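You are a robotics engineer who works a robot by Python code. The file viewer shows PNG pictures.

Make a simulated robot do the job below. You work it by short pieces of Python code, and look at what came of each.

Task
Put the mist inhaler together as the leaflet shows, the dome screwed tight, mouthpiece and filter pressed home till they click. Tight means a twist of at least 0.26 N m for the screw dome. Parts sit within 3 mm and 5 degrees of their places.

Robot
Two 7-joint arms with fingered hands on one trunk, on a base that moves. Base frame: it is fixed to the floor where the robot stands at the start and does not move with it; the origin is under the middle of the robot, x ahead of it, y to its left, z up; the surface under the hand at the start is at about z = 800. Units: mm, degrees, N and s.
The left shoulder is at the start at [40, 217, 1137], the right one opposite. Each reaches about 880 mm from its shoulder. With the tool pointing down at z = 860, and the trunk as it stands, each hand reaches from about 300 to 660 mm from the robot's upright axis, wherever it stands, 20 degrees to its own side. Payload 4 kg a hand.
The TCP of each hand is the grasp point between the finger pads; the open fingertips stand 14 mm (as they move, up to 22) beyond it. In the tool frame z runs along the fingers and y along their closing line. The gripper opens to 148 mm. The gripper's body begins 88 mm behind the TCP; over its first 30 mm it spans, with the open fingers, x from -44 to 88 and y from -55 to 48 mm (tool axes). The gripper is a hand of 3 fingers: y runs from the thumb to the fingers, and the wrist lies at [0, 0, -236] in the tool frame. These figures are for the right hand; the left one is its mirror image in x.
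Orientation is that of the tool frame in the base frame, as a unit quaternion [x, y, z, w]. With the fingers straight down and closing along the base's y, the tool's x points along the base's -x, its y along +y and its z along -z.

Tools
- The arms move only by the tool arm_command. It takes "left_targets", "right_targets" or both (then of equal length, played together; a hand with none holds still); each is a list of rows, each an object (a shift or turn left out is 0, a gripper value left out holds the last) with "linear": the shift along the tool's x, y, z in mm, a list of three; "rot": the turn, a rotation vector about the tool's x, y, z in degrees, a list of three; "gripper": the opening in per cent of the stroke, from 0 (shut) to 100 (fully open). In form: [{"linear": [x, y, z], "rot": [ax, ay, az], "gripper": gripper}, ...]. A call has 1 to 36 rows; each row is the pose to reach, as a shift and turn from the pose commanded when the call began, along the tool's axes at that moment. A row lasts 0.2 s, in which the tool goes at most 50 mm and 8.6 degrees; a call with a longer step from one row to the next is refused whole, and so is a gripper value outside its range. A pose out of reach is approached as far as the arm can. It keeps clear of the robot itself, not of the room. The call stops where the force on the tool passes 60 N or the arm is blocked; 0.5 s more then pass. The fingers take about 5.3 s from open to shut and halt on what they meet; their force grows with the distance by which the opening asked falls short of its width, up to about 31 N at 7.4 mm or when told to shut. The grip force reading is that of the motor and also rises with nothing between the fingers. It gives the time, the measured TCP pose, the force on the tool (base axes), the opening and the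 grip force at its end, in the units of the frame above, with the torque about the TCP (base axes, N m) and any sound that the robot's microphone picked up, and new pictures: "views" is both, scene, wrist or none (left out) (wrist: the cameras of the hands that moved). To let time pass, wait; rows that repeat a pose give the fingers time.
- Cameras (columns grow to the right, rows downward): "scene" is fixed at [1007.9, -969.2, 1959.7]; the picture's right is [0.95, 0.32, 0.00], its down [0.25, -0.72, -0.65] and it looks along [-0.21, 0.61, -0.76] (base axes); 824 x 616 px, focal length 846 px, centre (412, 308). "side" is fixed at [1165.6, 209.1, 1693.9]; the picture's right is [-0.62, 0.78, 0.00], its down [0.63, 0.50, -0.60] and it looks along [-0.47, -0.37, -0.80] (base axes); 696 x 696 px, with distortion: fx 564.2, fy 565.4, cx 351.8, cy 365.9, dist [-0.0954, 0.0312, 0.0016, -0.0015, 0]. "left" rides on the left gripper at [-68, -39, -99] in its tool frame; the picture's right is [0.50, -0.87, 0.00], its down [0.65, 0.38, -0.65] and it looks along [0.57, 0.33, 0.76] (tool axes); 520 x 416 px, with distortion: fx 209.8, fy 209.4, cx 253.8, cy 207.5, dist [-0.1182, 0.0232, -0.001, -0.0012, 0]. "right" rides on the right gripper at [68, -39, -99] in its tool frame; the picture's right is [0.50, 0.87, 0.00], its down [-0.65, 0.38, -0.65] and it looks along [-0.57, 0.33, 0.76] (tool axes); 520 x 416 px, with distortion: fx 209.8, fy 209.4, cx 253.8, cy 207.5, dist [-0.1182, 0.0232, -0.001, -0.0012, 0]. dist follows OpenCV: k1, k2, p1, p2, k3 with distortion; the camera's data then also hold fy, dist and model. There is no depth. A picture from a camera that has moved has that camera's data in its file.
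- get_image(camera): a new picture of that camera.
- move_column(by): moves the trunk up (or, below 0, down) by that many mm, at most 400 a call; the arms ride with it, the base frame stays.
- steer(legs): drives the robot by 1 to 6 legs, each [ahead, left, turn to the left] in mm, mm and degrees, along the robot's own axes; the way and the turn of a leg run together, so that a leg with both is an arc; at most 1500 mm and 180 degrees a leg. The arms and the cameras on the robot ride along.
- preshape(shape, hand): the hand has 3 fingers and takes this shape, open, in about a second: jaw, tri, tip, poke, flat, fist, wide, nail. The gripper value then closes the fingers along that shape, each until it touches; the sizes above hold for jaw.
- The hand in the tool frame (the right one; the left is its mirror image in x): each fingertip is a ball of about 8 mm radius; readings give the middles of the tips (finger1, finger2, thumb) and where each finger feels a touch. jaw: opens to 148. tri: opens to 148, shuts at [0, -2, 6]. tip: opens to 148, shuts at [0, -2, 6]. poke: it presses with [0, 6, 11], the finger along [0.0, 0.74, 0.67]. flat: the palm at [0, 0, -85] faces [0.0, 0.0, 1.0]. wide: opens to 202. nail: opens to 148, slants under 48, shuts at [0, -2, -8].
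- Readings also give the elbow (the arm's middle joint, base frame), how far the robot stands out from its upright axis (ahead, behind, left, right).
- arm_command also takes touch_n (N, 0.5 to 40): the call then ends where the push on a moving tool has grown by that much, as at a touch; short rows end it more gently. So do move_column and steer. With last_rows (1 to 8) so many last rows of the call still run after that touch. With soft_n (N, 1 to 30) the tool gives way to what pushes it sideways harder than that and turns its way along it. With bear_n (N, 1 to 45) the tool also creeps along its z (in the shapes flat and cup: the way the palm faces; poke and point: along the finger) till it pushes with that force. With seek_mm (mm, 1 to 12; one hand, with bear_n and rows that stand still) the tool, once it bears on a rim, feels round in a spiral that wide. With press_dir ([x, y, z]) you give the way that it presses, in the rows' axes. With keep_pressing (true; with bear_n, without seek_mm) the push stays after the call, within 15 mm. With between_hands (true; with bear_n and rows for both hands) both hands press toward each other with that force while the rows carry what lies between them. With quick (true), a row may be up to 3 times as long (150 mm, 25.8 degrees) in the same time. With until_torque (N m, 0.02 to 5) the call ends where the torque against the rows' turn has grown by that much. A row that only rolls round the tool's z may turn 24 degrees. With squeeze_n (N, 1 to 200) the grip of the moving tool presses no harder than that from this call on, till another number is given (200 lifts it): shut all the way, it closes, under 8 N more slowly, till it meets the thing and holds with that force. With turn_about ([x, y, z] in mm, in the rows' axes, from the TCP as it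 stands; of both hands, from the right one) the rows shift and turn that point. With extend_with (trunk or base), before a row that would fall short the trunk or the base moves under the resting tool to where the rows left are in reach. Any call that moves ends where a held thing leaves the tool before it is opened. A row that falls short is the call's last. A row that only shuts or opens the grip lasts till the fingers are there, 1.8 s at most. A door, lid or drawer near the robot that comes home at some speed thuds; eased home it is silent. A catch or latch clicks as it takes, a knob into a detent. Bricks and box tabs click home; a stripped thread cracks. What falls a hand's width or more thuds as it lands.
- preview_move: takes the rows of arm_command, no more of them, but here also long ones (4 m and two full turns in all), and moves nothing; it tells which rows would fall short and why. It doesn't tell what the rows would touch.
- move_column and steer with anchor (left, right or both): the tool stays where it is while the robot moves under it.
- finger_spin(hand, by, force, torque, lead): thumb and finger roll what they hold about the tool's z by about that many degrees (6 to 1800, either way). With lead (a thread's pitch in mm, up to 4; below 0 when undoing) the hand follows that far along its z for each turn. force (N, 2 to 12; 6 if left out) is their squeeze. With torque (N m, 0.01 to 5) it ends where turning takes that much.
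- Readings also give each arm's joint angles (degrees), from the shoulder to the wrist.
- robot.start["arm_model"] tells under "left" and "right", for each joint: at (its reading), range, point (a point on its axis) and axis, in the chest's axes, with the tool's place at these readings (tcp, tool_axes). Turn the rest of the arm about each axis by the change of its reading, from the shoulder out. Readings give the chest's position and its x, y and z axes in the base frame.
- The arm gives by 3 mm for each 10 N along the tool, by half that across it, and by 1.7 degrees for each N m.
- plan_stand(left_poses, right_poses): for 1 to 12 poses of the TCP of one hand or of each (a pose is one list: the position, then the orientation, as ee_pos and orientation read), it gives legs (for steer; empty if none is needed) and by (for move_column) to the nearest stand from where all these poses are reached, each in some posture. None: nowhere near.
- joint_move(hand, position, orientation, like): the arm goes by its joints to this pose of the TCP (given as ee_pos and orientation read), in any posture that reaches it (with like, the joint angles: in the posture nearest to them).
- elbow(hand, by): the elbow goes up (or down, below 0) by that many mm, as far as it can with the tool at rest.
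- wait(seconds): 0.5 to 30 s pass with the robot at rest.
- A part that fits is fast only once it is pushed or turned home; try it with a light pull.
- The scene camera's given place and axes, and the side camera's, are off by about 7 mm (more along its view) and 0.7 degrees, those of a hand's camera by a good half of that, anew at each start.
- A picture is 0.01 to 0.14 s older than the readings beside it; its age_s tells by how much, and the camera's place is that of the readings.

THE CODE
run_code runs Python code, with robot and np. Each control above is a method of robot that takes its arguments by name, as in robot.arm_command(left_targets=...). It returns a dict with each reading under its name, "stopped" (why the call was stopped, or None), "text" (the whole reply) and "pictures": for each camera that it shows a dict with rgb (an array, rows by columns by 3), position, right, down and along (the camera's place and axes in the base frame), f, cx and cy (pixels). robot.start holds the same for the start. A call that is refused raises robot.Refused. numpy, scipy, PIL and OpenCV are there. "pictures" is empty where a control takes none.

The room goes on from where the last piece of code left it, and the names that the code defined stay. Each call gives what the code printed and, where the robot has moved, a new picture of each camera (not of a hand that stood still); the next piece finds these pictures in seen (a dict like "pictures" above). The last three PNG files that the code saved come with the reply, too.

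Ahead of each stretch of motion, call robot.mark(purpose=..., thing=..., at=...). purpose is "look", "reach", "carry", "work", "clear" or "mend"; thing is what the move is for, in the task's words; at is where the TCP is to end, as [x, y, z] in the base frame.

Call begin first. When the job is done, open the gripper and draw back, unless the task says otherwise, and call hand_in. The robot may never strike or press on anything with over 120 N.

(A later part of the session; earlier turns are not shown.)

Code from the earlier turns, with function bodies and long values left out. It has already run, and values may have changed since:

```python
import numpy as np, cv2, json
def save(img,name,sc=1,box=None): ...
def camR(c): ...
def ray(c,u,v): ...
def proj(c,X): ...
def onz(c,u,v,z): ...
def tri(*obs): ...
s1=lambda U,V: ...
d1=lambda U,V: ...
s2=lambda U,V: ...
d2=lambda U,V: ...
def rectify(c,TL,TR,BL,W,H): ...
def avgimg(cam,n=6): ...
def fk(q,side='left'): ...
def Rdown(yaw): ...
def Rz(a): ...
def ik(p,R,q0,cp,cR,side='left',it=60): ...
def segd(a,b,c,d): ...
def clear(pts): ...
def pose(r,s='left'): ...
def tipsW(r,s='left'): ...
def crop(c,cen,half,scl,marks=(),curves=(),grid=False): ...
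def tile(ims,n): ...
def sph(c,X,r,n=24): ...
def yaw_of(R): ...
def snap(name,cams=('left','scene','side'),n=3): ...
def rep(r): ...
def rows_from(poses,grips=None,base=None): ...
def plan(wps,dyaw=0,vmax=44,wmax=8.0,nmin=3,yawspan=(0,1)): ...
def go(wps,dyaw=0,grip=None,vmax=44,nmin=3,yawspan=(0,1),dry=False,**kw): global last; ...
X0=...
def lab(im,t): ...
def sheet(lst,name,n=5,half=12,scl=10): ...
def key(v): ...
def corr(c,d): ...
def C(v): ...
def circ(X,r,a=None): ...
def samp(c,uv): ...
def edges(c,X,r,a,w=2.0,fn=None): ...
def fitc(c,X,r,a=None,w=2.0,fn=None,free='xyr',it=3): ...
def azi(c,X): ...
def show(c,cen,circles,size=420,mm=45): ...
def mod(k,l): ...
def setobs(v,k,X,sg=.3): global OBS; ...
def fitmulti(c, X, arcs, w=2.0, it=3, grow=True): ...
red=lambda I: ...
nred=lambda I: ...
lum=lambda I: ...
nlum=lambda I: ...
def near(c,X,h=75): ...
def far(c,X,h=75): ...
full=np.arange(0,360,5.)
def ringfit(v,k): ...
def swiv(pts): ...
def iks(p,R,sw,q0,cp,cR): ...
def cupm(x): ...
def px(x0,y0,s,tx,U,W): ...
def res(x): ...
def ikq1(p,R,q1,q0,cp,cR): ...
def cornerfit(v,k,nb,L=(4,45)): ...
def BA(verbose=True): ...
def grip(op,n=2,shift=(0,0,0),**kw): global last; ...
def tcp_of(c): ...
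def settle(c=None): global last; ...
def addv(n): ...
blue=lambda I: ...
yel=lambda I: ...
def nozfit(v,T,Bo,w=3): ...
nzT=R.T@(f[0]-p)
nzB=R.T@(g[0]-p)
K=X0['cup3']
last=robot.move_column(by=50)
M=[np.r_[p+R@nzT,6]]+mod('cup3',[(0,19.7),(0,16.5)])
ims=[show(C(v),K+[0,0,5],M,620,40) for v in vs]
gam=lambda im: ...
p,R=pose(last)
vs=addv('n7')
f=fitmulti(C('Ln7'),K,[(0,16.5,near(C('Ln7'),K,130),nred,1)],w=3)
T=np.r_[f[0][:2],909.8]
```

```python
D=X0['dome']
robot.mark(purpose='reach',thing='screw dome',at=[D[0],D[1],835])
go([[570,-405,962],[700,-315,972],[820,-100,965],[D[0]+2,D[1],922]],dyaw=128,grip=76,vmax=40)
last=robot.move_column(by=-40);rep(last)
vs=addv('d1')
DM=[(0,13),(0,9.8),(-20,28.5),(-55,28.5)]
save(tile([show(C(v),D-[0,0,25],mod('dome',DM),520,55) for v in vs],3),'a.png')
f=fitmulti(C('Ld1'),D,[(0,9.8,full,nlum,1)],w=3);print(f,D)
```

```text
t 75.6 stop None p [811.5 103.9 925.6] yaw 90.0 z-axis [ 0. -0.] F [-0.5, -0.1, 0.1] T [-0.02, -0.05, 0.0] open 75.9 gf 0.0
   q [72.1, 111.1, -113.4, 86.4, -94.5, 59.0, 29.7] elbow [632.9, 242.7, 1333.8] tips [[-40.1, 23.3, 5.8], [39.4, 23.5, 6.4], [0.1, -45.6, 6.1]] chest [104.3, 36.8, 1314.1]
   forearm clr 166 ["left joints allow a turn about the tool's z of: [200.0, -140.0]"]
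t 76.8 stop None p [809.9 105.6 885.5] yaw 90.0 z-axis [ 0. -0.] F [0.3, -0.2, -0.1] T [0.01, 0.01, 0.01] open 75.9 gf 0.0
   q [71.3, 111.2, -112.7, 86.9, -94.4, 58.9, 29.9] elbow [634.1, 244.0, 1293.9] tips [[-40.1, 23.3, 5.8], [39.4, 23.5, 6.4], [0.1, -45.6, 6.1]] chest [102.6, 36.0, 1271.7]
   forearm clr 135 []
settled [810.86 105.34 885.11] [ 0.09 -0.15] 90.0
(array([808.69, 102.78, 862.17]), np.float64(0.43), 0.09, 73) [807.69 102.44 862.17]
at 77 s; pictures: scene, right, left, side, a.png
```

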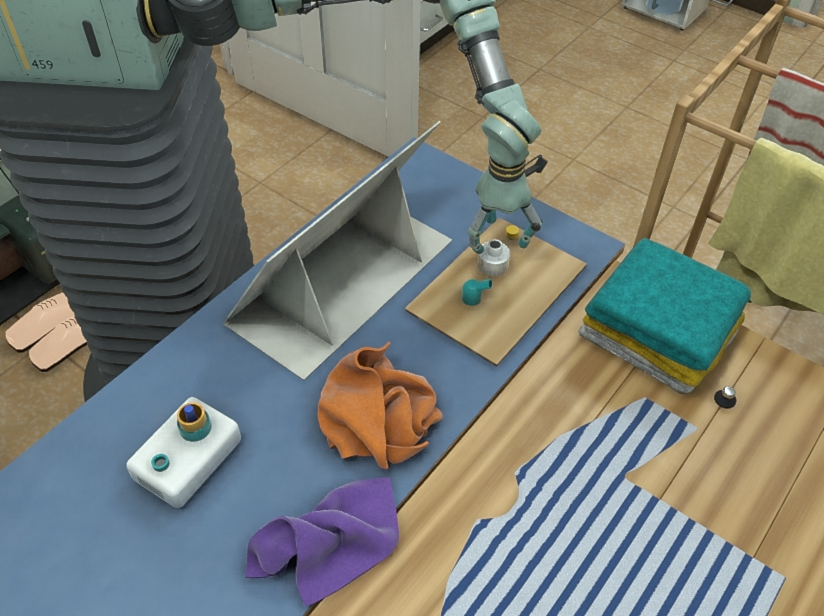

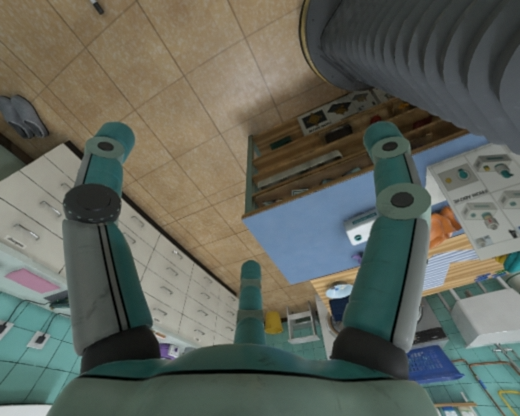

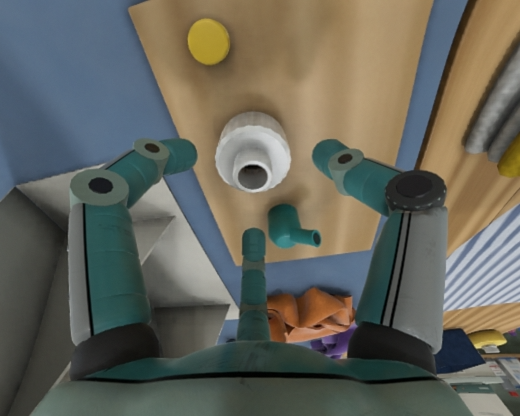

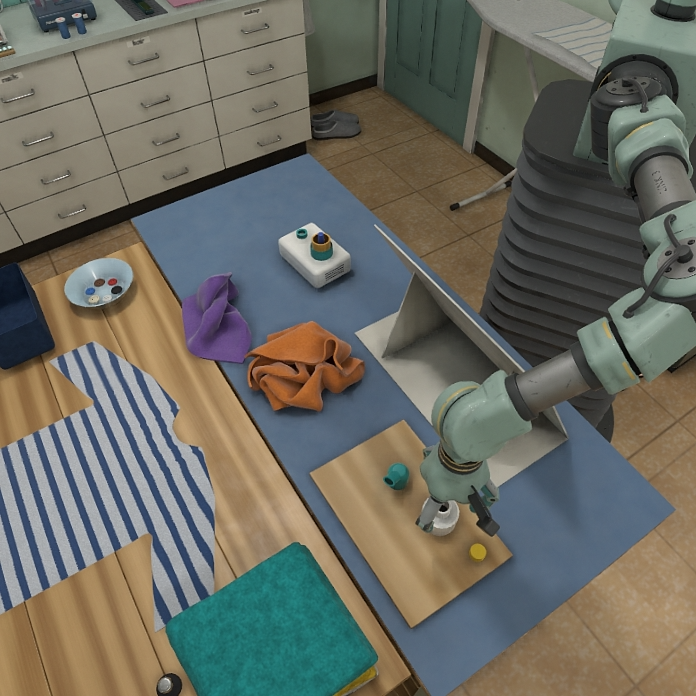

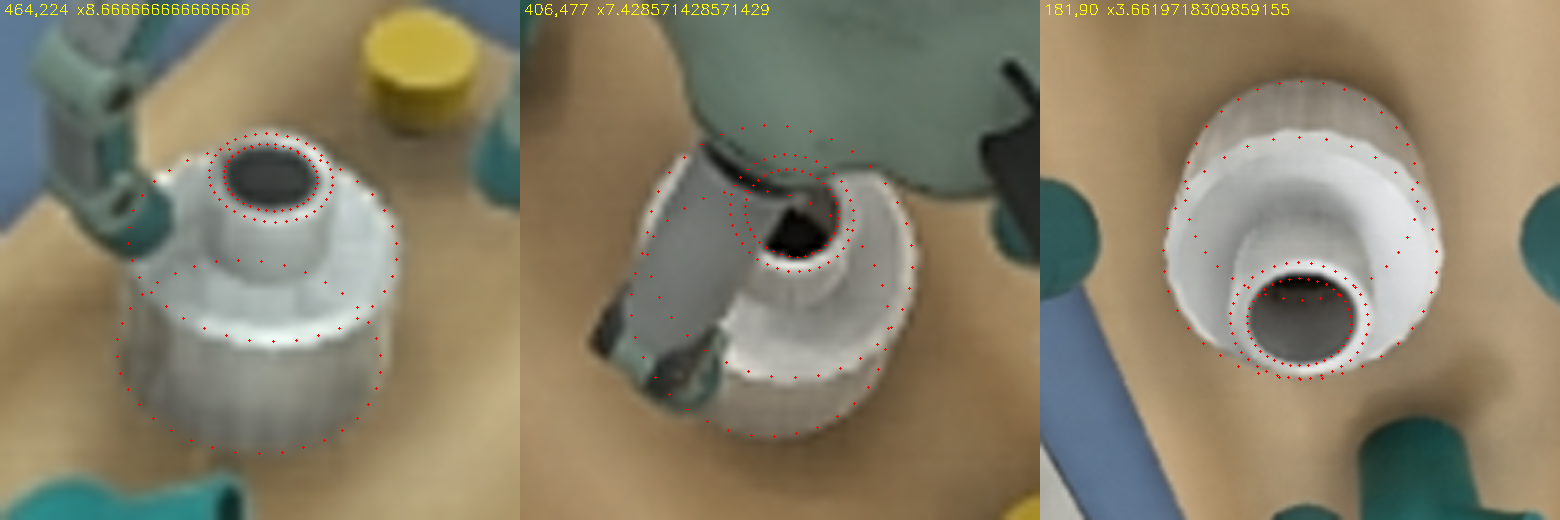

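```python
tg=np.array([809.0,103.0,835.5])
go([tg+[0,0,32],tg],vmax=6)
vs=addv('d2');p,R=pose(last)
def domefit(v,T,w=3):
    c=C(v);f=fitmulti(c,T,[(0,10,full,nlum,1)],w=w);g=fitmulti(c,f[0]-[0,0,20],[(0,28.7,near(c,T,60),lum,1)],w=w,grow=False);return f,g
f,g=domefit('Ld2',D,5);print(f,g,R.T@(f[0]-p),R.T@(g[0]-p))
d=f[0]-(p+R@[0.5,1,0])
if np.linalg.norm(d[:2])<4 and f[2]<.3:
    grip(0,n=4,shift=[d[0],d[1],0],squeeze_n=25)
    vs=addv('d3');p,R=pose(last)
    f,g=domefit('Ld3',D,6);print(f,g,R.T@(f[0]-p),R.T@(g[0]-p))
save(tile([show(C(v),D-[0,0,25],mod('dome',DM),520,55) for v in vs],3),'a.png')
```

```text
t 79.6 stop None p [810.  102.1 835.9] yaw 90.0 z-axis [-0.08 -0.08] F [-0.5, 0.2, 0.4] T [0.03, 0.03, -0.02] open 75.9 gf 0.2
   q [74.7, 105.5, -125.1, 81.9, -87.1, 48.4, 31.0] elbow [652.2, 218.4, 1273.3] tips [[-40.1, 23.3, 5.8], [39.4, 23.5, 6.4], [0.1, -45.6, 6.1]] chest [102.8, 35.7, 1271.8]
   forearm clr 111 ["left joints allow a turn about the tool's z of: [200.0, -140.0]"]
settled [810.47 102.84 836.32] [ 0.04 -0.12] 90.1
(array([808.16, 101.33, 862.17]), np.float64(0.46), 0.09, 73) (array([808.67, 102.37, 842.17]), np.float64(0.0), 0.35, 26) [  1.56   2.29 -25.85] [ 0.47  1.8  -5.86]
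t 81.0 stop None p [809.  101.5 835.5] yaw 90.0 z-axis [-0.08 -0.08] F [-0.2, 0.1, 0.0] T [-0.03, 0.0, -0.01] open 52.8 gf 25.2
   q [74.3, 105.6, -124.6, 82.6, -87.8, 48.4, 31.8] elbow [649.6, 218.7, 1275.4] tips [[-28.1, 17.4, 6.3], [28.8, 16.4, 5.0], [0.8, -32.9, 5.8]] chest [102.8, 35.7, 1271.8]
   forearm clr 110 ['left_mean force: [0.21, -0.1, 0.11]', 'left_touch: [[-25.3, 15.4, 6.3], [24.7, 14.6, 4.8], [0.1, -27.4, 5.7]]', 'right_mean force: [0.01, -0.01, -0.04]', "left joints allow a turn about the tool's z of: [200.0, -140.0]"]
settled [809.58 101.09 836.17] [ 0.11 -0.12] 90.0
(array([808.62, 100.48, 862.17]), np.float64(0.43), 0.1, 73) (array([809.21, 101.22, 842.17]), np.float64(0.0), 0.2, 24) [  0.67   0.91 -26.  ] [-0.11  0.36 -6.  ]
at 81 s; pictures: scene, left, side, a.png
```

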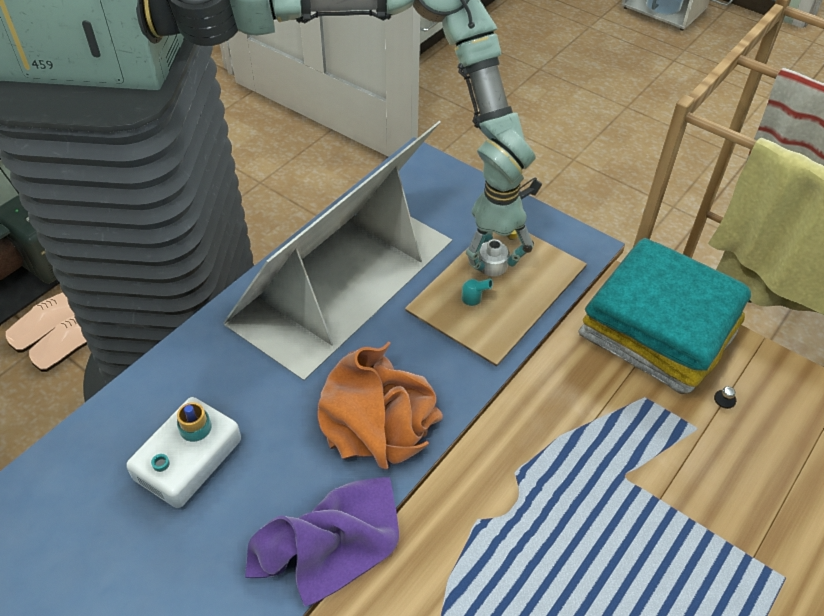

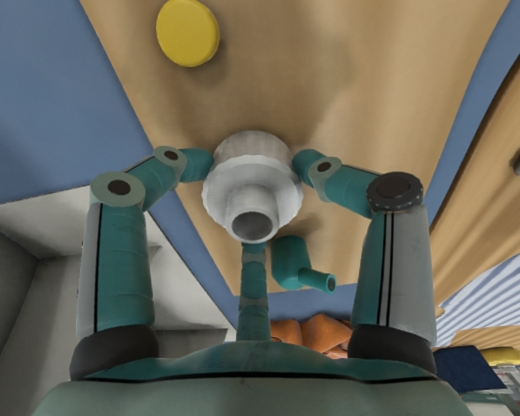

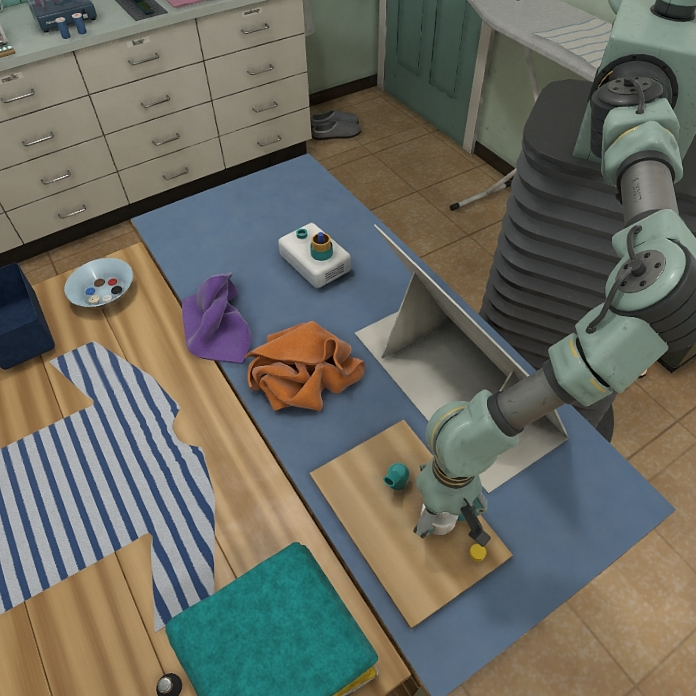

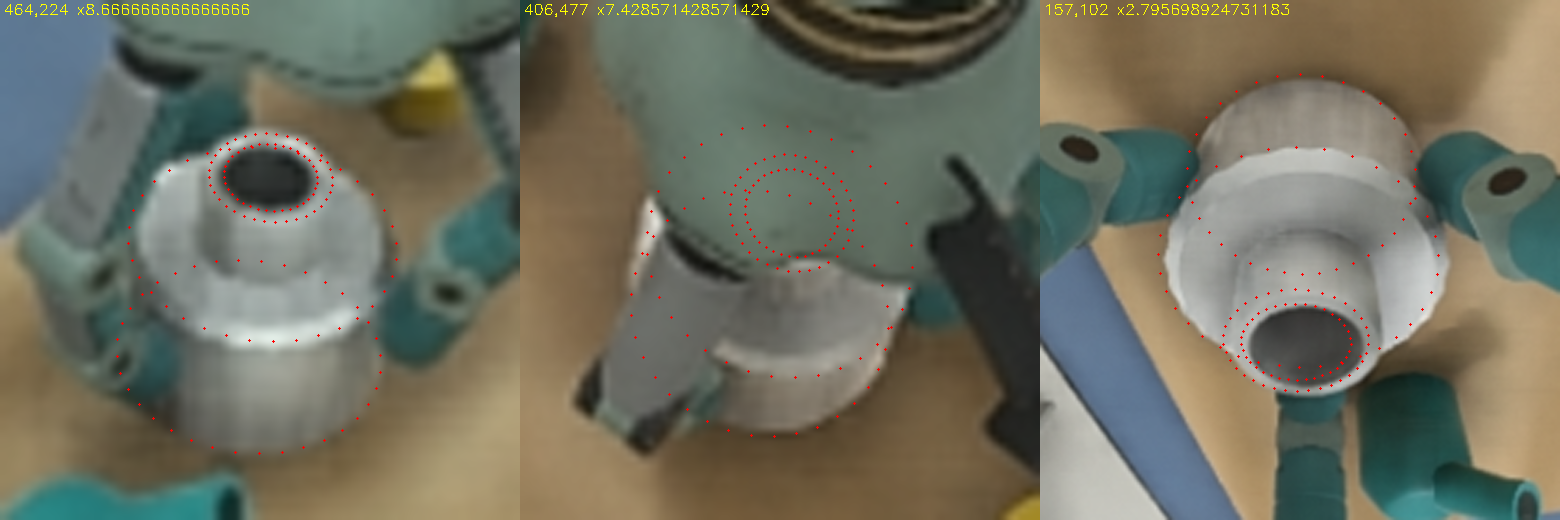

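```python
dmT=R.T@(f[0]-p);B=X0['bigring']
robot.mark(purpose='carry',thing='screw dome',at=[B[0],B[1],900])
last=robot.move_column(by=40);rep(last);settle()
go([[818,88,915],[830,-100,965],[720,-330,972],[590,-435,968],[B[0],B[1],955]],dyaw=60,vmax=38)
vs=addv('d4');p,R=pose(last)
def domeM(p,R): return [np.r_[p+R@[.3,.6,z],r] for z,r in((-26,10),(-26,13),(-6,28.7),(29,28.7))]
save(tile([show(C(v),B+[0,0,45],domeM(p,R)+mod('bigring',[(0,23.8),(-21,23.8),(20,19.7)]),620,65) for v in vs],3),'a.png')
for v in vs: print(v,*domefit(v,p+R@dmT))
c=C('Ld4');print(fitmulti(c,B,[(-21,23.8,near(c,B,85),nred,1)],w=2.5,grow=False),B)
```

```text
t 82.3 stop None p [808.9 100.6 876.4] yaw 90.0 z-axis [-0.08  0.24] F [0.7, -0.3, -0.9] T [-0.01, -0.03, 0.03] open 51.9 gf 24.7
   q [75.7, 105.3, -125.7, 82.1, -88.5, 49.1, 31.9] elbow [650.3, 216.5, 1313.9] tips [[-29.3, 17.1, 5.9], [28.8, 16.4, 5.0], [0.8, -32.9, 5.8]] chest [104.0, 37.4, 1312.9]
   forearm clr 138 ['left_touch: [[-24.9, 14.7, 6.3], [26.1, 14.6, 4.8], [-0.7, -27.9, 4.8]]']
t 88.4 stop None p [ 479.8 -424.   954.9] yaw 150.1 z-axis [ 0.38 -0.34] F [0.8, -0.5, -0.3] T [0.0, -0.02, 0.0] open 52.0 gf 24.7
   q [75.5, 40.6, -88.3, 87.2, -131.0, 97.8, 153.1] elbow [602.4, -169.8, 1235.4] tips [[-29.2, 17.2, 4.1], [28.8, 16.4, 5.0], [0.8, -32.9, 5.8]] chest [102.5, 33.3, 1311.4]
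   forearm clr 155 ['left_touch: [[-25.4, 15.1, 5.2], [25.0, 13.7, 4.6], [0.2, -28.4, 4.8]]', "left joints allow a turn about the tool's z of: [330.0, -40.0]"]
settled [ 480.11 -422.9   954.88] [ 0.11 -0.17] 150.1
sc_d4 (array([ 478.07, -423.71,  980.88]), np.float64(0.87), 0.33, 68) (array([ 479.19, -424.03,  960.88]), np.float64(0.0), 0.25, 25)
sd_d4 (array([ 478.61, -424.33,  980.88]), np.float64(-0.21), 0.11, 73) (array([ 479.91, -420.72,  960.88]), np.float64(-0.0), 0.97, 19)
Ld4 (array([ 480.69, -424.14,  980.88]), np.float64(0.52), 0.1, 73) (array([ 480.02, -423.1 ,  960.88]), np.float64(0.0), 0.24, 25)
(array([ 480.4 , -423.08,  876.01]), np.float64(0.0), 0.11, 36) [ 479.33 -423.33  876.01]
at 88 s; pictures: scene, right, left, side, a.png
```

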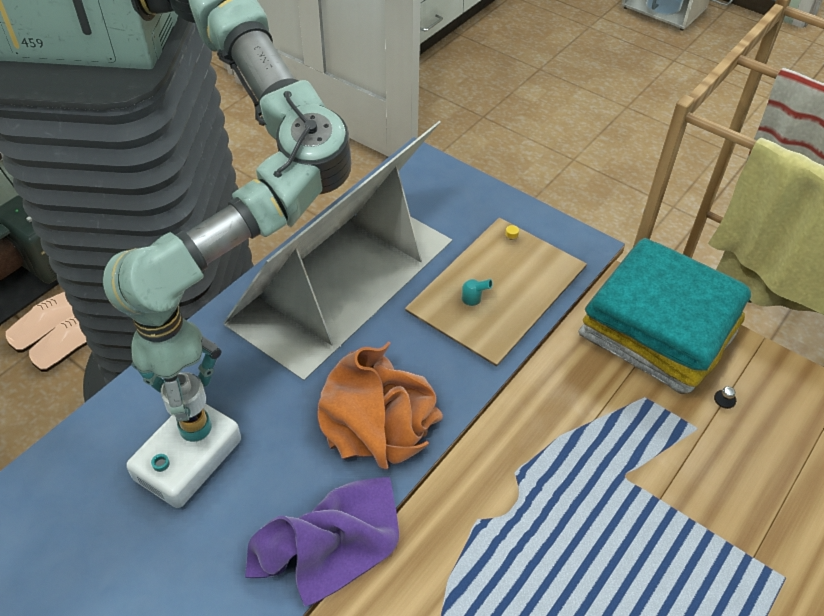

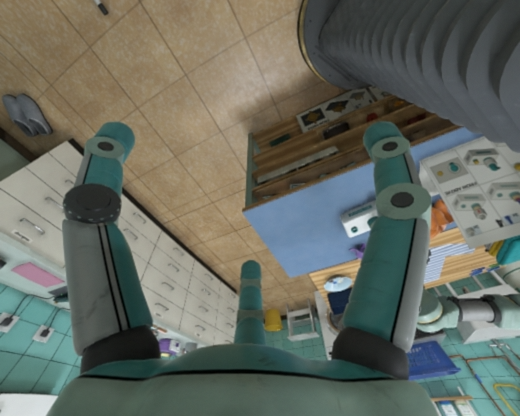

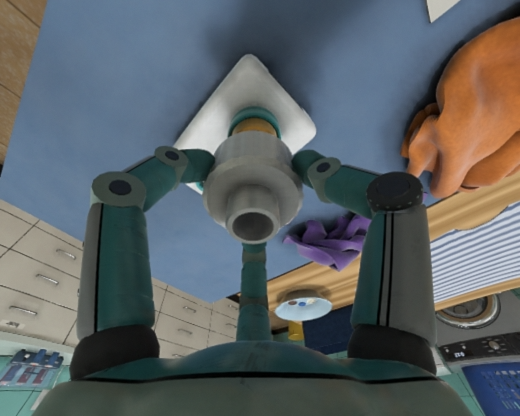

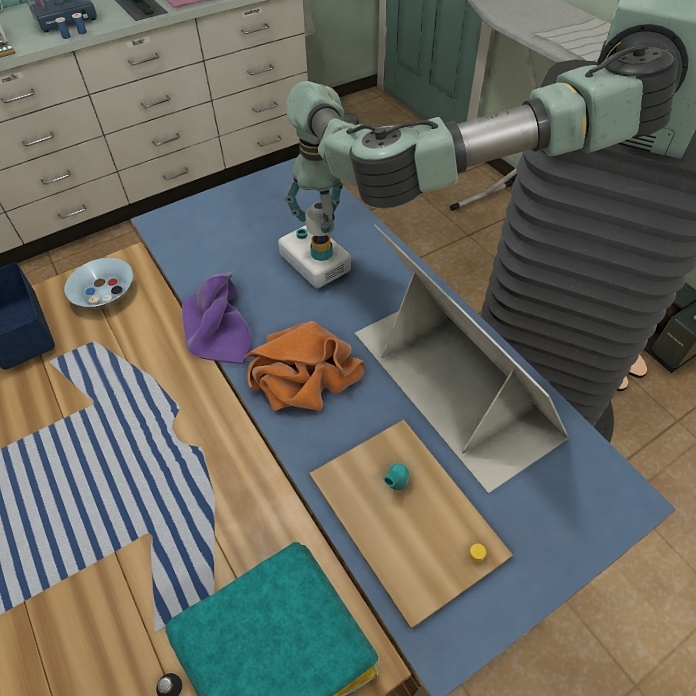

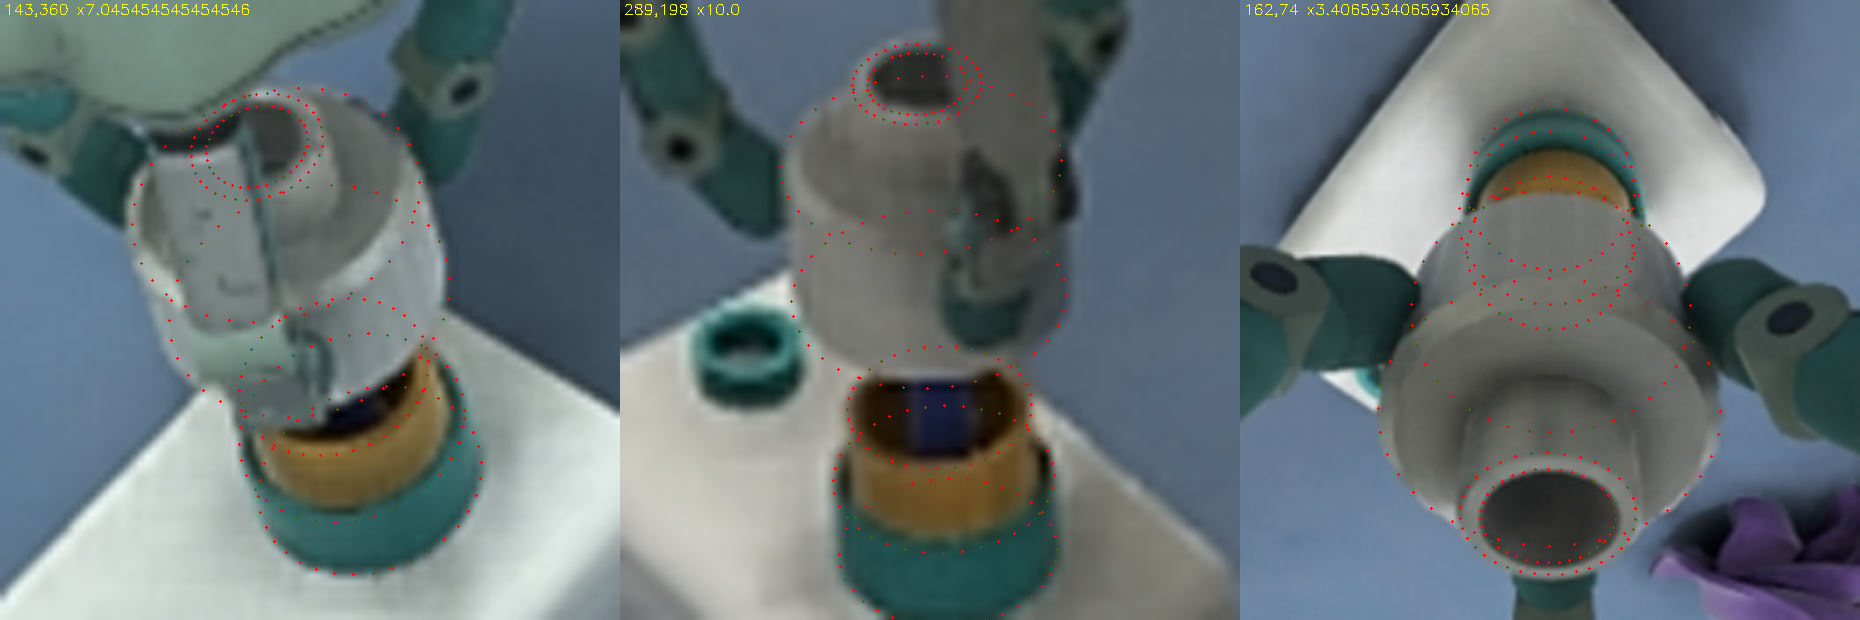

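```python
p,R=pose(last)
go([p+[.2,.5,-15],p+[.2,.5,-40],p+[.2,.5,-62]],vmax=4,touch_n=4)
vs=addv('d5');p,R=pose(last)
save(tile([show(C(v),B+[0,0,15],domeM(p,R)+mod('bigring',[(-21,23.8)]),620,55) for v in vs],3),'a.png')
print(ringfit('sc_d5','smallring'),X0['smallring'])
f,g=domefit('Ld5',p+R@dmT);print(R.T@(f[0]-p),R.T@(g[0]-p))
```

```text
t 92.6 stop stopped in row 18 (left hand): the force on the tool changed by as much as was asked; the commanded pose now lies on the row's line, as far along as the tool got p [ 481.1 -422.7  899.5] yaw 150.2 z-axis [ 0.41 -0.23] F [0.6, 2.0, 2.2] T [0.06, -0.03, -0.03] open 52.8 gf 25.4
   q [69.6, 38.5, -87.9, 82.3, -132.5, 92.2, 153.4] elbow [591.2, -170.0, 1207.9] tips [[-29.2, 17.2, 4.1], [28.8, 16.4, 5.0], [0.1, -32.8, 5.2]] chest [102.5, 33.7, 1311.4]
   forearm clr 117 ['left_touch: [[-25.3, 13.8, 5.0], [24.2, 13.5, 4.9], [1.9, -28.7, 5.0]]', "left joints allow a turn about the tool's z of: [330.0, -40.0]", "stopped in row 18 (left hand): the force on the tool changed by as much as was asked; the commanded pose now lies on the row's line, as far along as the tool got"]
settled [ 480.55 -421.54  900.68] [0.14 0.01] 150.2
(array([ 461.87, -496.33,  865.29]), np.float64(0.32), 0.1, 71) [ 461.97 -496.05  865.29]
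[  1.75   0.88 -26.  ] [ 0.32  0.21 -6.  ]
at 93 s; pictures: scene, left, side, a.png
```

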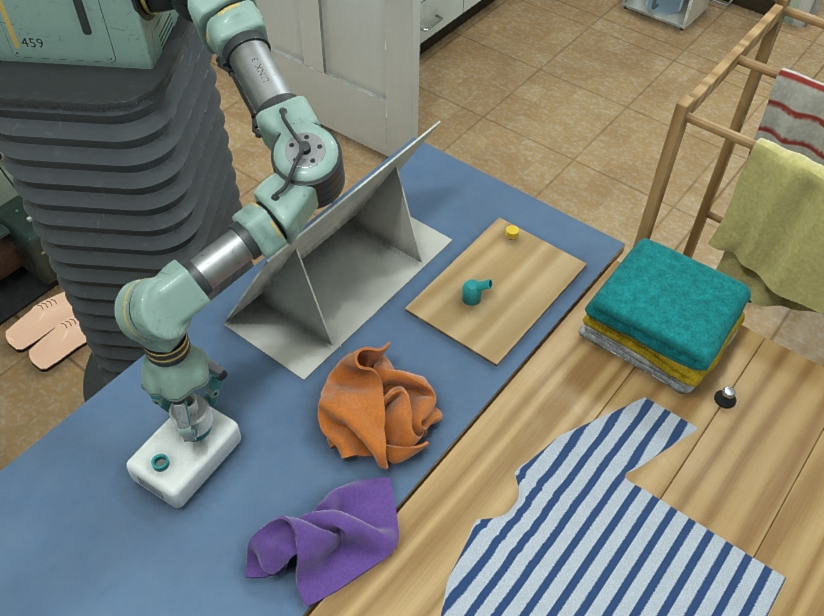

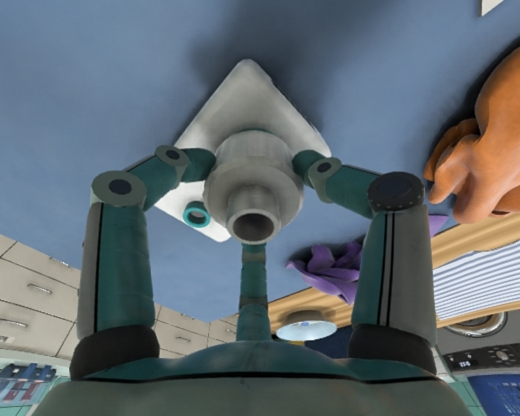

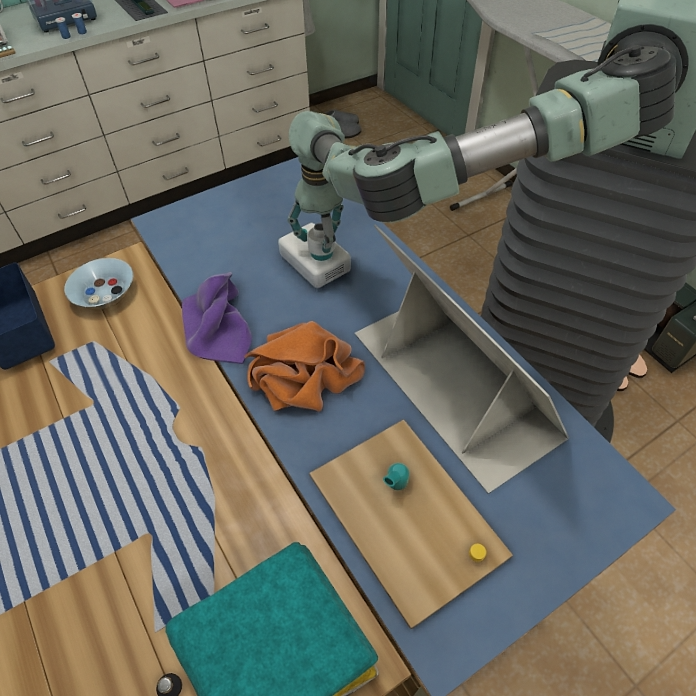

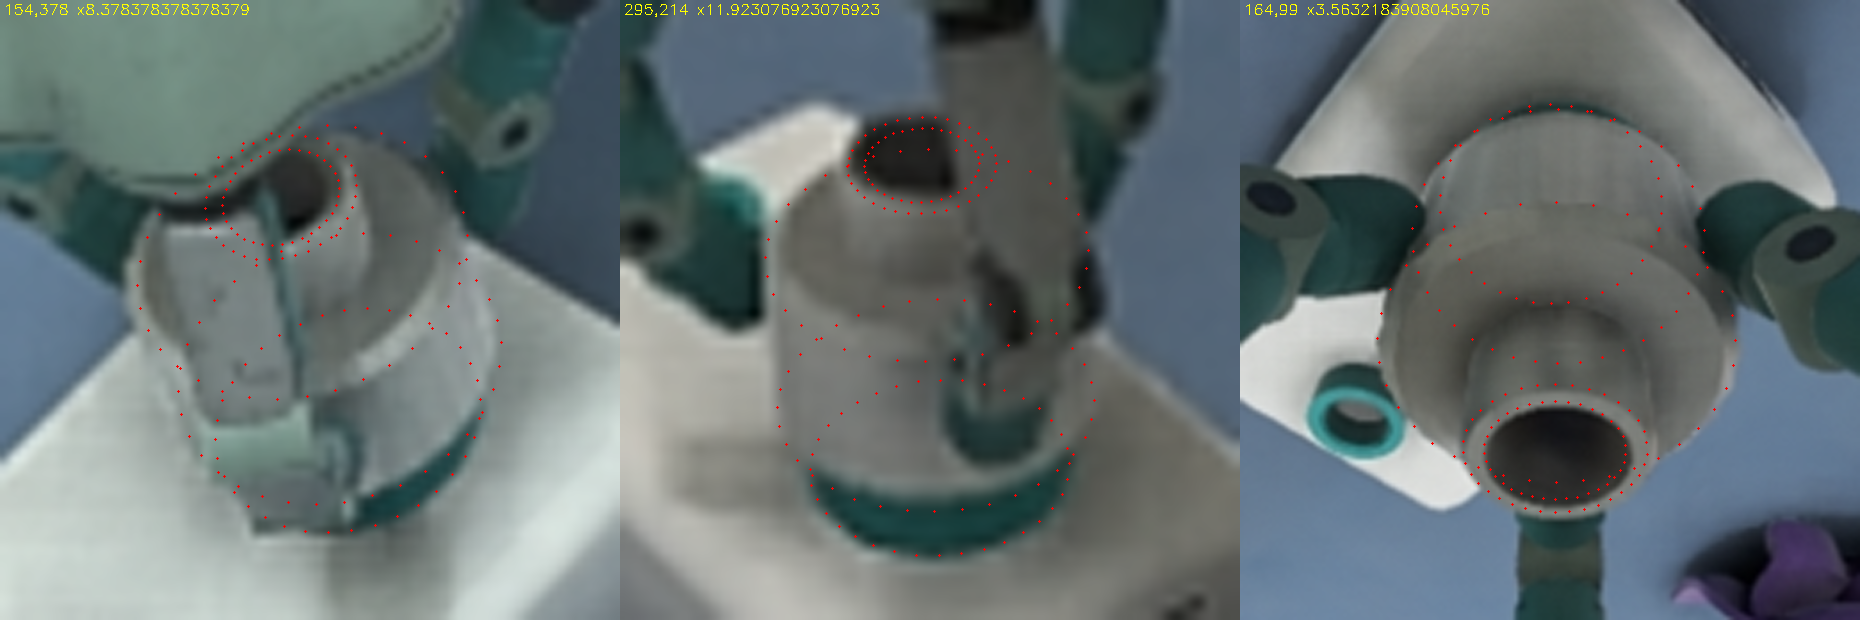

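```python
p,R=pose(last)
robot.mark(purpose='work',thing='screw dome',at=[p[0],p[1],p[2]-3])
def screw(total,step,bear,ut,ab=(.3,.5,0),lin=(0,0,0)):
    global last
    n=int(np.ceil(abs(total)/step));rows=[{'rot':[0,0,total*(i+1)/n],'linear':(np.array(lin)*min(1,(i+1)/2)).tolist()} for i in range(n)]
    last=robot.arm_command(left_targets=rows,bear_n=bear,until_torque=ut,turn_about=list(ab));rep(last)
screw(150,12.5,7,0.15)
def chk(n):
    vs=addv(n);p,R=pose(last)
    save(tile([show(C(v),B+[0,0,15],domeM(p,R)+mod('bigring',[(-21,23.8)])+mod('smallring',[(0,12)]),620,70) for v in vs],3),'a.png')
    print(ringfit('sc_'+n,'smallring'),X0['smallring'])
    f,g=domefit('L'+n,p+R@dmT,5);print(R.T@(f[0]-p),R.T@(g[0]-p))
chk('d6')
```

```text
t 95.6 stop None p [ 480.  -425.3  898.7] yaw 0.3 z-axis [-0.11 -0.34] F [0.1, 2.1, 6.8] T [0.07, 0.02, 0.03] open 53.2 gf 25.1
   q [80.6, 37.1, -107.9, 81.4, -116.3, 77.0, 10.8] elbow [589.9, -190.9, 1253.7] tips [[-29.2, 17.2, 4.1], [28.8, 16.4, 5.0], [0.1, -32.8, 5.2]] chest [102.4, 34.2, 1311.8]
   forearm clr 145 ['left_touch: [[-24.6, 15.7, 4.1], [25.2, 15.2, 5.4], [0.4, -28.2, 4.9]]', "left joints allow a turn about the tool's z of: [180.0, -190.0]"]
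settled [ 479.97 -424.91  898.57] [-0.08 -0.34] 0.4
(array([ 461.91, -496.3 ,  865.29]), np.float64(0.33), 0.09, 71) [ 461.97 -496.05  865.29]
[  1.87   1.5  -26.  ] [ 0.34  0.76 -6.  ]
at 96 s; pictures: scene, left, side, a.png
```

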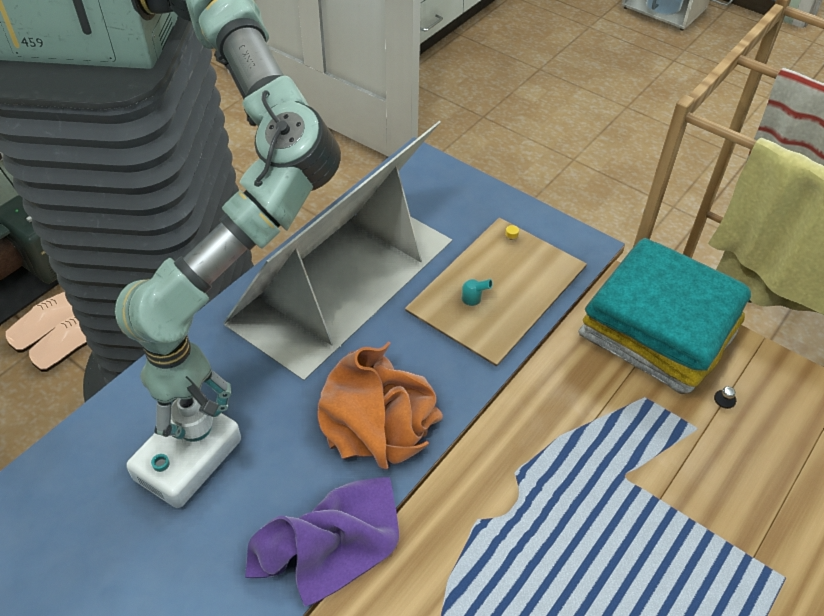

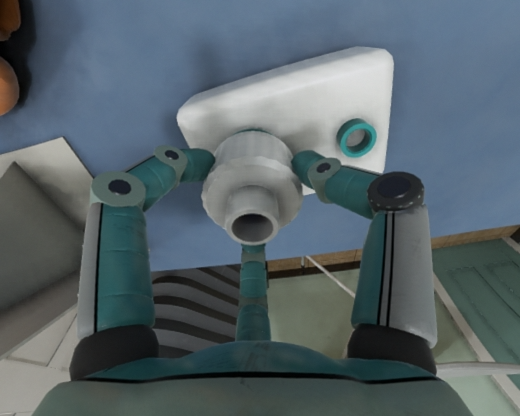

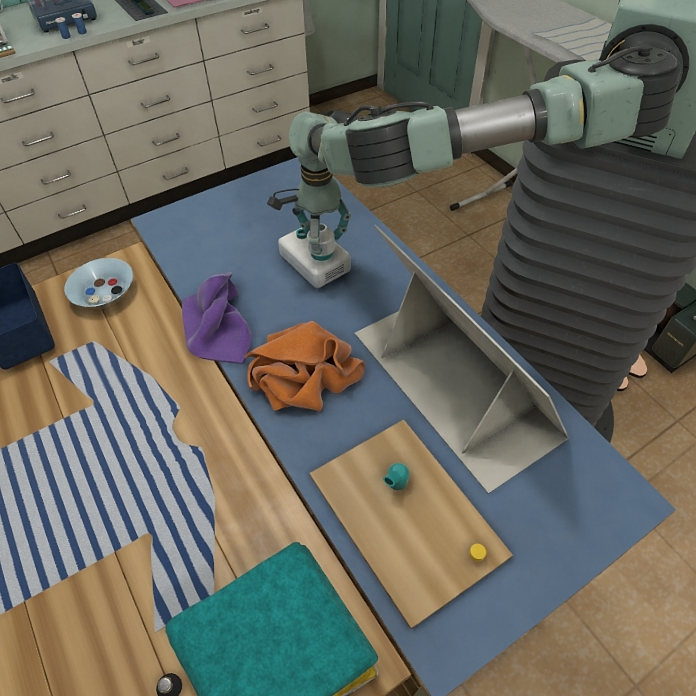

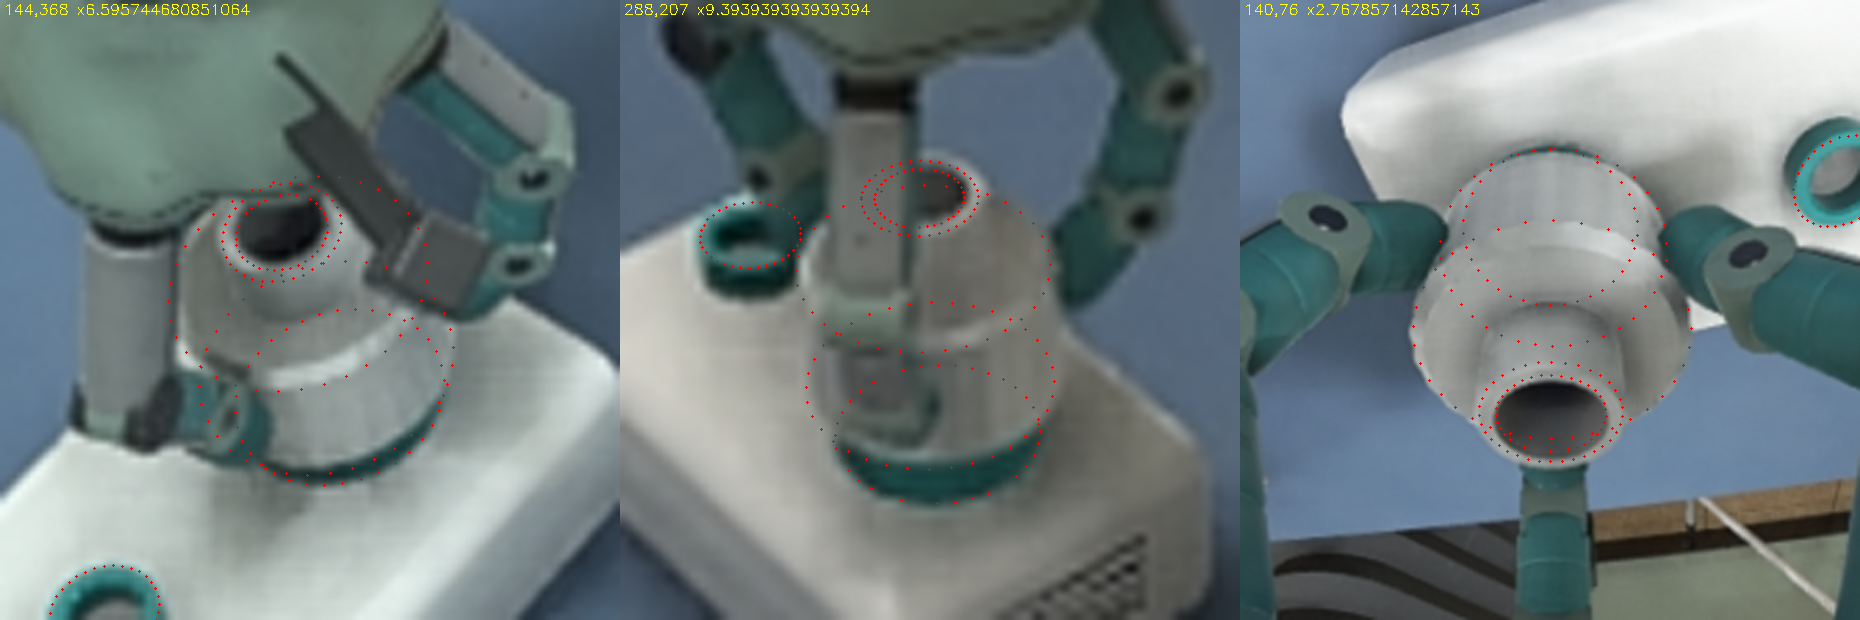

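```python
screw(165,12,8,0.15,lin=(0,.6,0))
chk('d7')
```

```text
t 99.1 stop None p [ 481.  -423.3  896.9] yaw -164.7 z-axis [0.1  0.13] F [1.4, 3.2, 7.4] T [0.04, 0.03, 0.02] open 52.9 gf 25.3
   q [88.3, 33.9, -122.9, 81.4, -104.2, 66.0, -150.3] elbow [577.8, -205.5, 1286.7] tips [[-29.2, 17.2, 4.1], [29.0, 15.8, 4.8], [0.1, -32.8, 5.2]] chest [102.6, 34.3, 1311.8]
   forearm clr 162 ['left_touch: [[-24.9, 14.7, 4.3], [25.1, 13.1, 5.8], [0.6, -28.9, 4.6]]', "left joints allow a turn about the tool's z of: [20.0, -350.0]"]
settled [ 478.49 -422.78  896.34] [0.19 0.04] -164.7
(array([ 461.87, -496.33,  865.29]), np.float64(0.32), 0.1, 71) [ 461.97 -496.05  865.29]
[  2.25   1.05 -26.  ] [ 0.79  0.09 -6.  ]
at 99 s; pictures: scene, left, side, a.png
```

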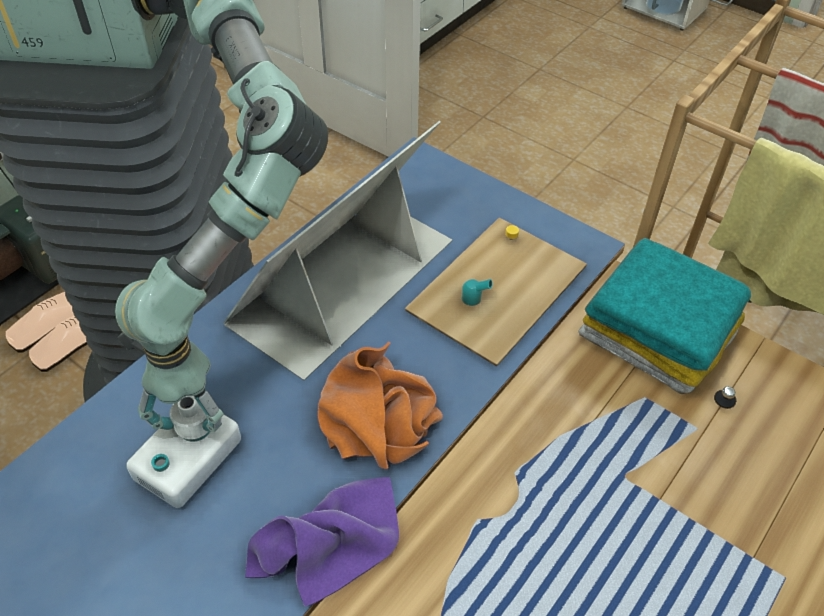

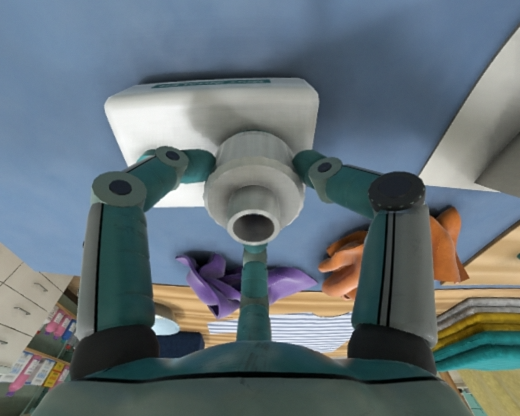

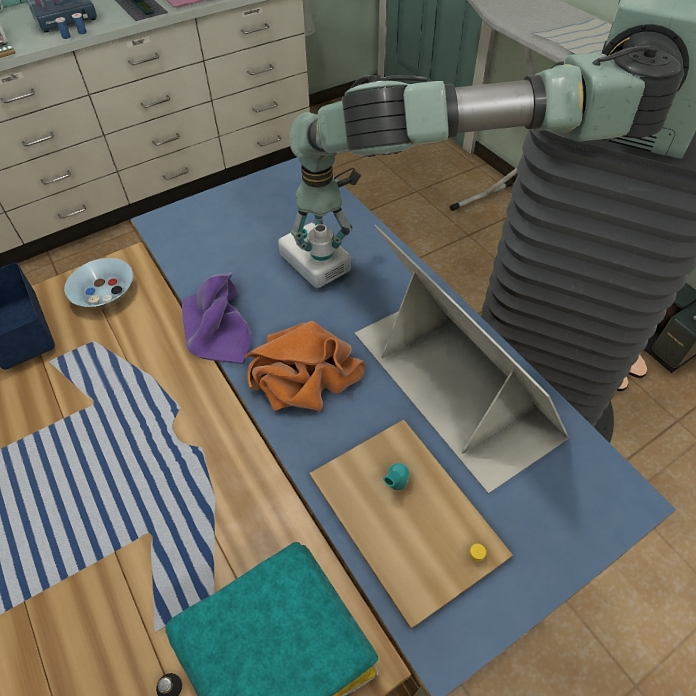

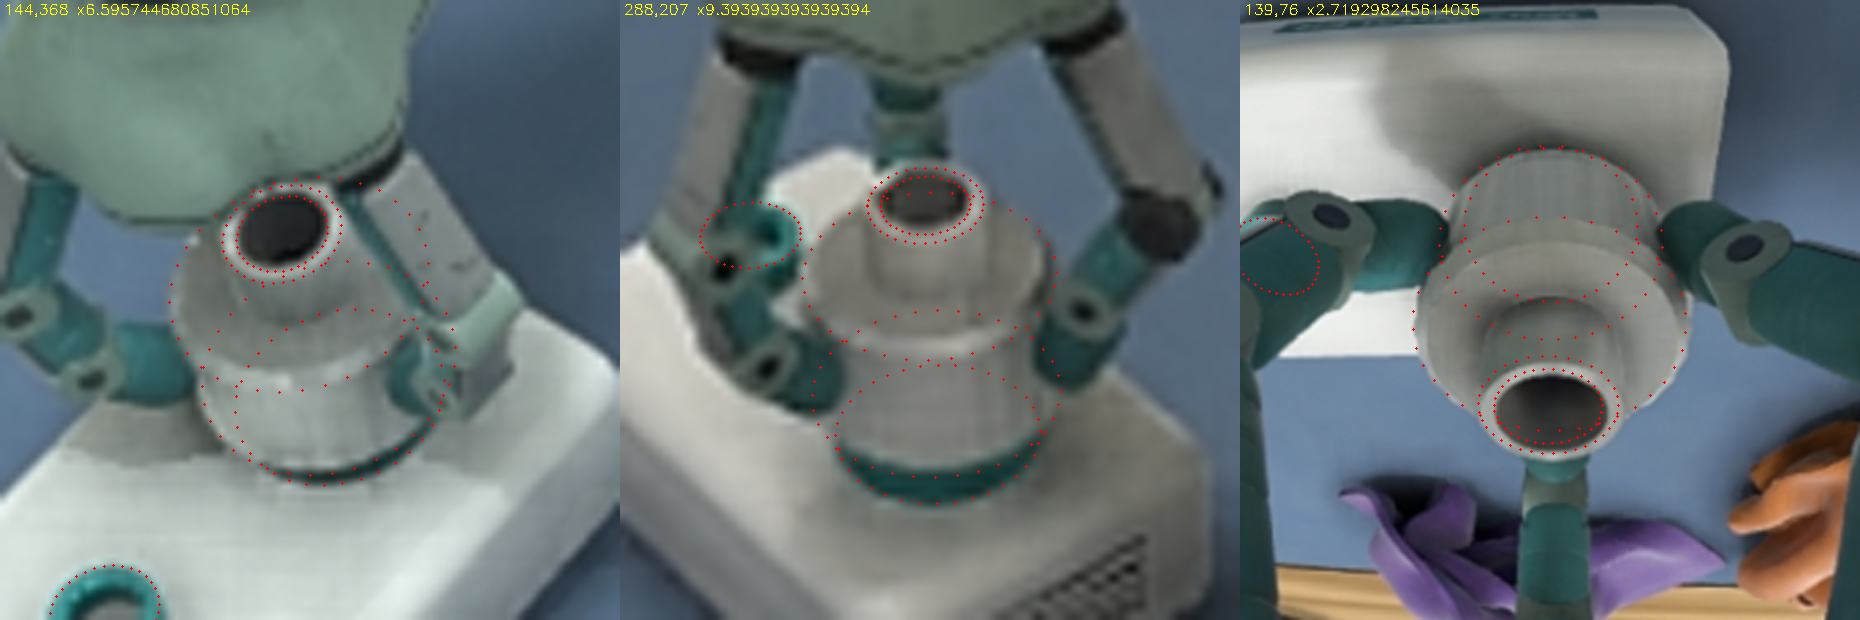

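```python
def back(total,op=74,shift=(0,0,0),step=20):
    global last
    p,R=pose(last);lin=(R.T@np.array(shift,float)).tolist();n=int(np.ceil(total/step))
    rows=[{'linear':[0,0,0],'gripper':op/148*100},{'linear':lin,'rot':[0,0,-4]}]+[{'linear':lin,'rot':[0,0,-total*(i+1)/n]} for i in range(n)]
    last=robot.arm_command(left_targets=rows);rep(last)
def dometop(n):
    p,R=pose(last);T=np.r_[B[:2],p[2]+27];o=[]
    for v in('sc_'+n,'sd_'+n,'L'+n):
        f=fitmulti(C(v),T,[(0,10,full,nlum,1)],w=6 if v[0]=='L' else 2.5);print('  ',v,f)
        if f[2]<.2:o.append((C(v),*proj(C(v),f[0])[0]))
    if len(o)>1: print('dome top',tri(*o))
dometop('d7')
back(305,shift=(.2,.5,1.5))
chk('d8');dometop('d8')
```

```text
sc_d7 (array([ 478.87, -422.81,  923.34]), np.float64(-0.01), 0.1, 73)
   sd_d7 (array([ 478.45, -424.14,  923.34]), np.float64(0.04), 0.09, 73)
   Ld7 (array([ 479.8 , -422.94,  923.34]), np.float64(0.43), 0.1, 73)
dome top (array([ 479.2, -423.1,  924. ]), [0.1, 0.3, 0.4])
t 105.4 stop None p [ 480.8 -422.   895.5] yaw 140.0 z-axis [0.29 0.14] F [-0.1, 0.2, -0.1] T [0.02, -0.02, 0.0] open 74.4 gf 0.0
   q [68.4, 38.4, -86.9, 81.8, -133.5, 92.6, 142.7] elbow [588.1, -170.0, 1202.5] tips [[-38.9, 21.8, 5.9], [39.0, 21.8, 6.0], [0.6, -44.9, 6.3]] chest [102.9, 33.3, 1311.9]
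   forearm clr 113 ["left joints allow a turn about the tool's z of: [320.0, -50.0]"]
settled [ 480.74 -420.83  895.08] [0.28 0.2 ] 140.1
(array([ 461.91, -496.31,  865.29]), np.float64(0.33), 0.1, 71) [ 461.97 -496.05  865.29]
[  4.58   3.35 -26.01] [ 6.04  4.95 -6.02]
   sc_d8 (array([ 478.83, -421.86,  922.08]), np.float64(-0.45), 0.2, 72)
   sd_d8 (array([ 476.86, -424.69,  922.08]), np.float64(1.65), 0.25, 53)
   Ld8 (array([ 481.6 , -425.38,  922.08]), np.float64(0.7), 0.09, 72)
at 105 s; pictures: scene, left, side, a.png
```

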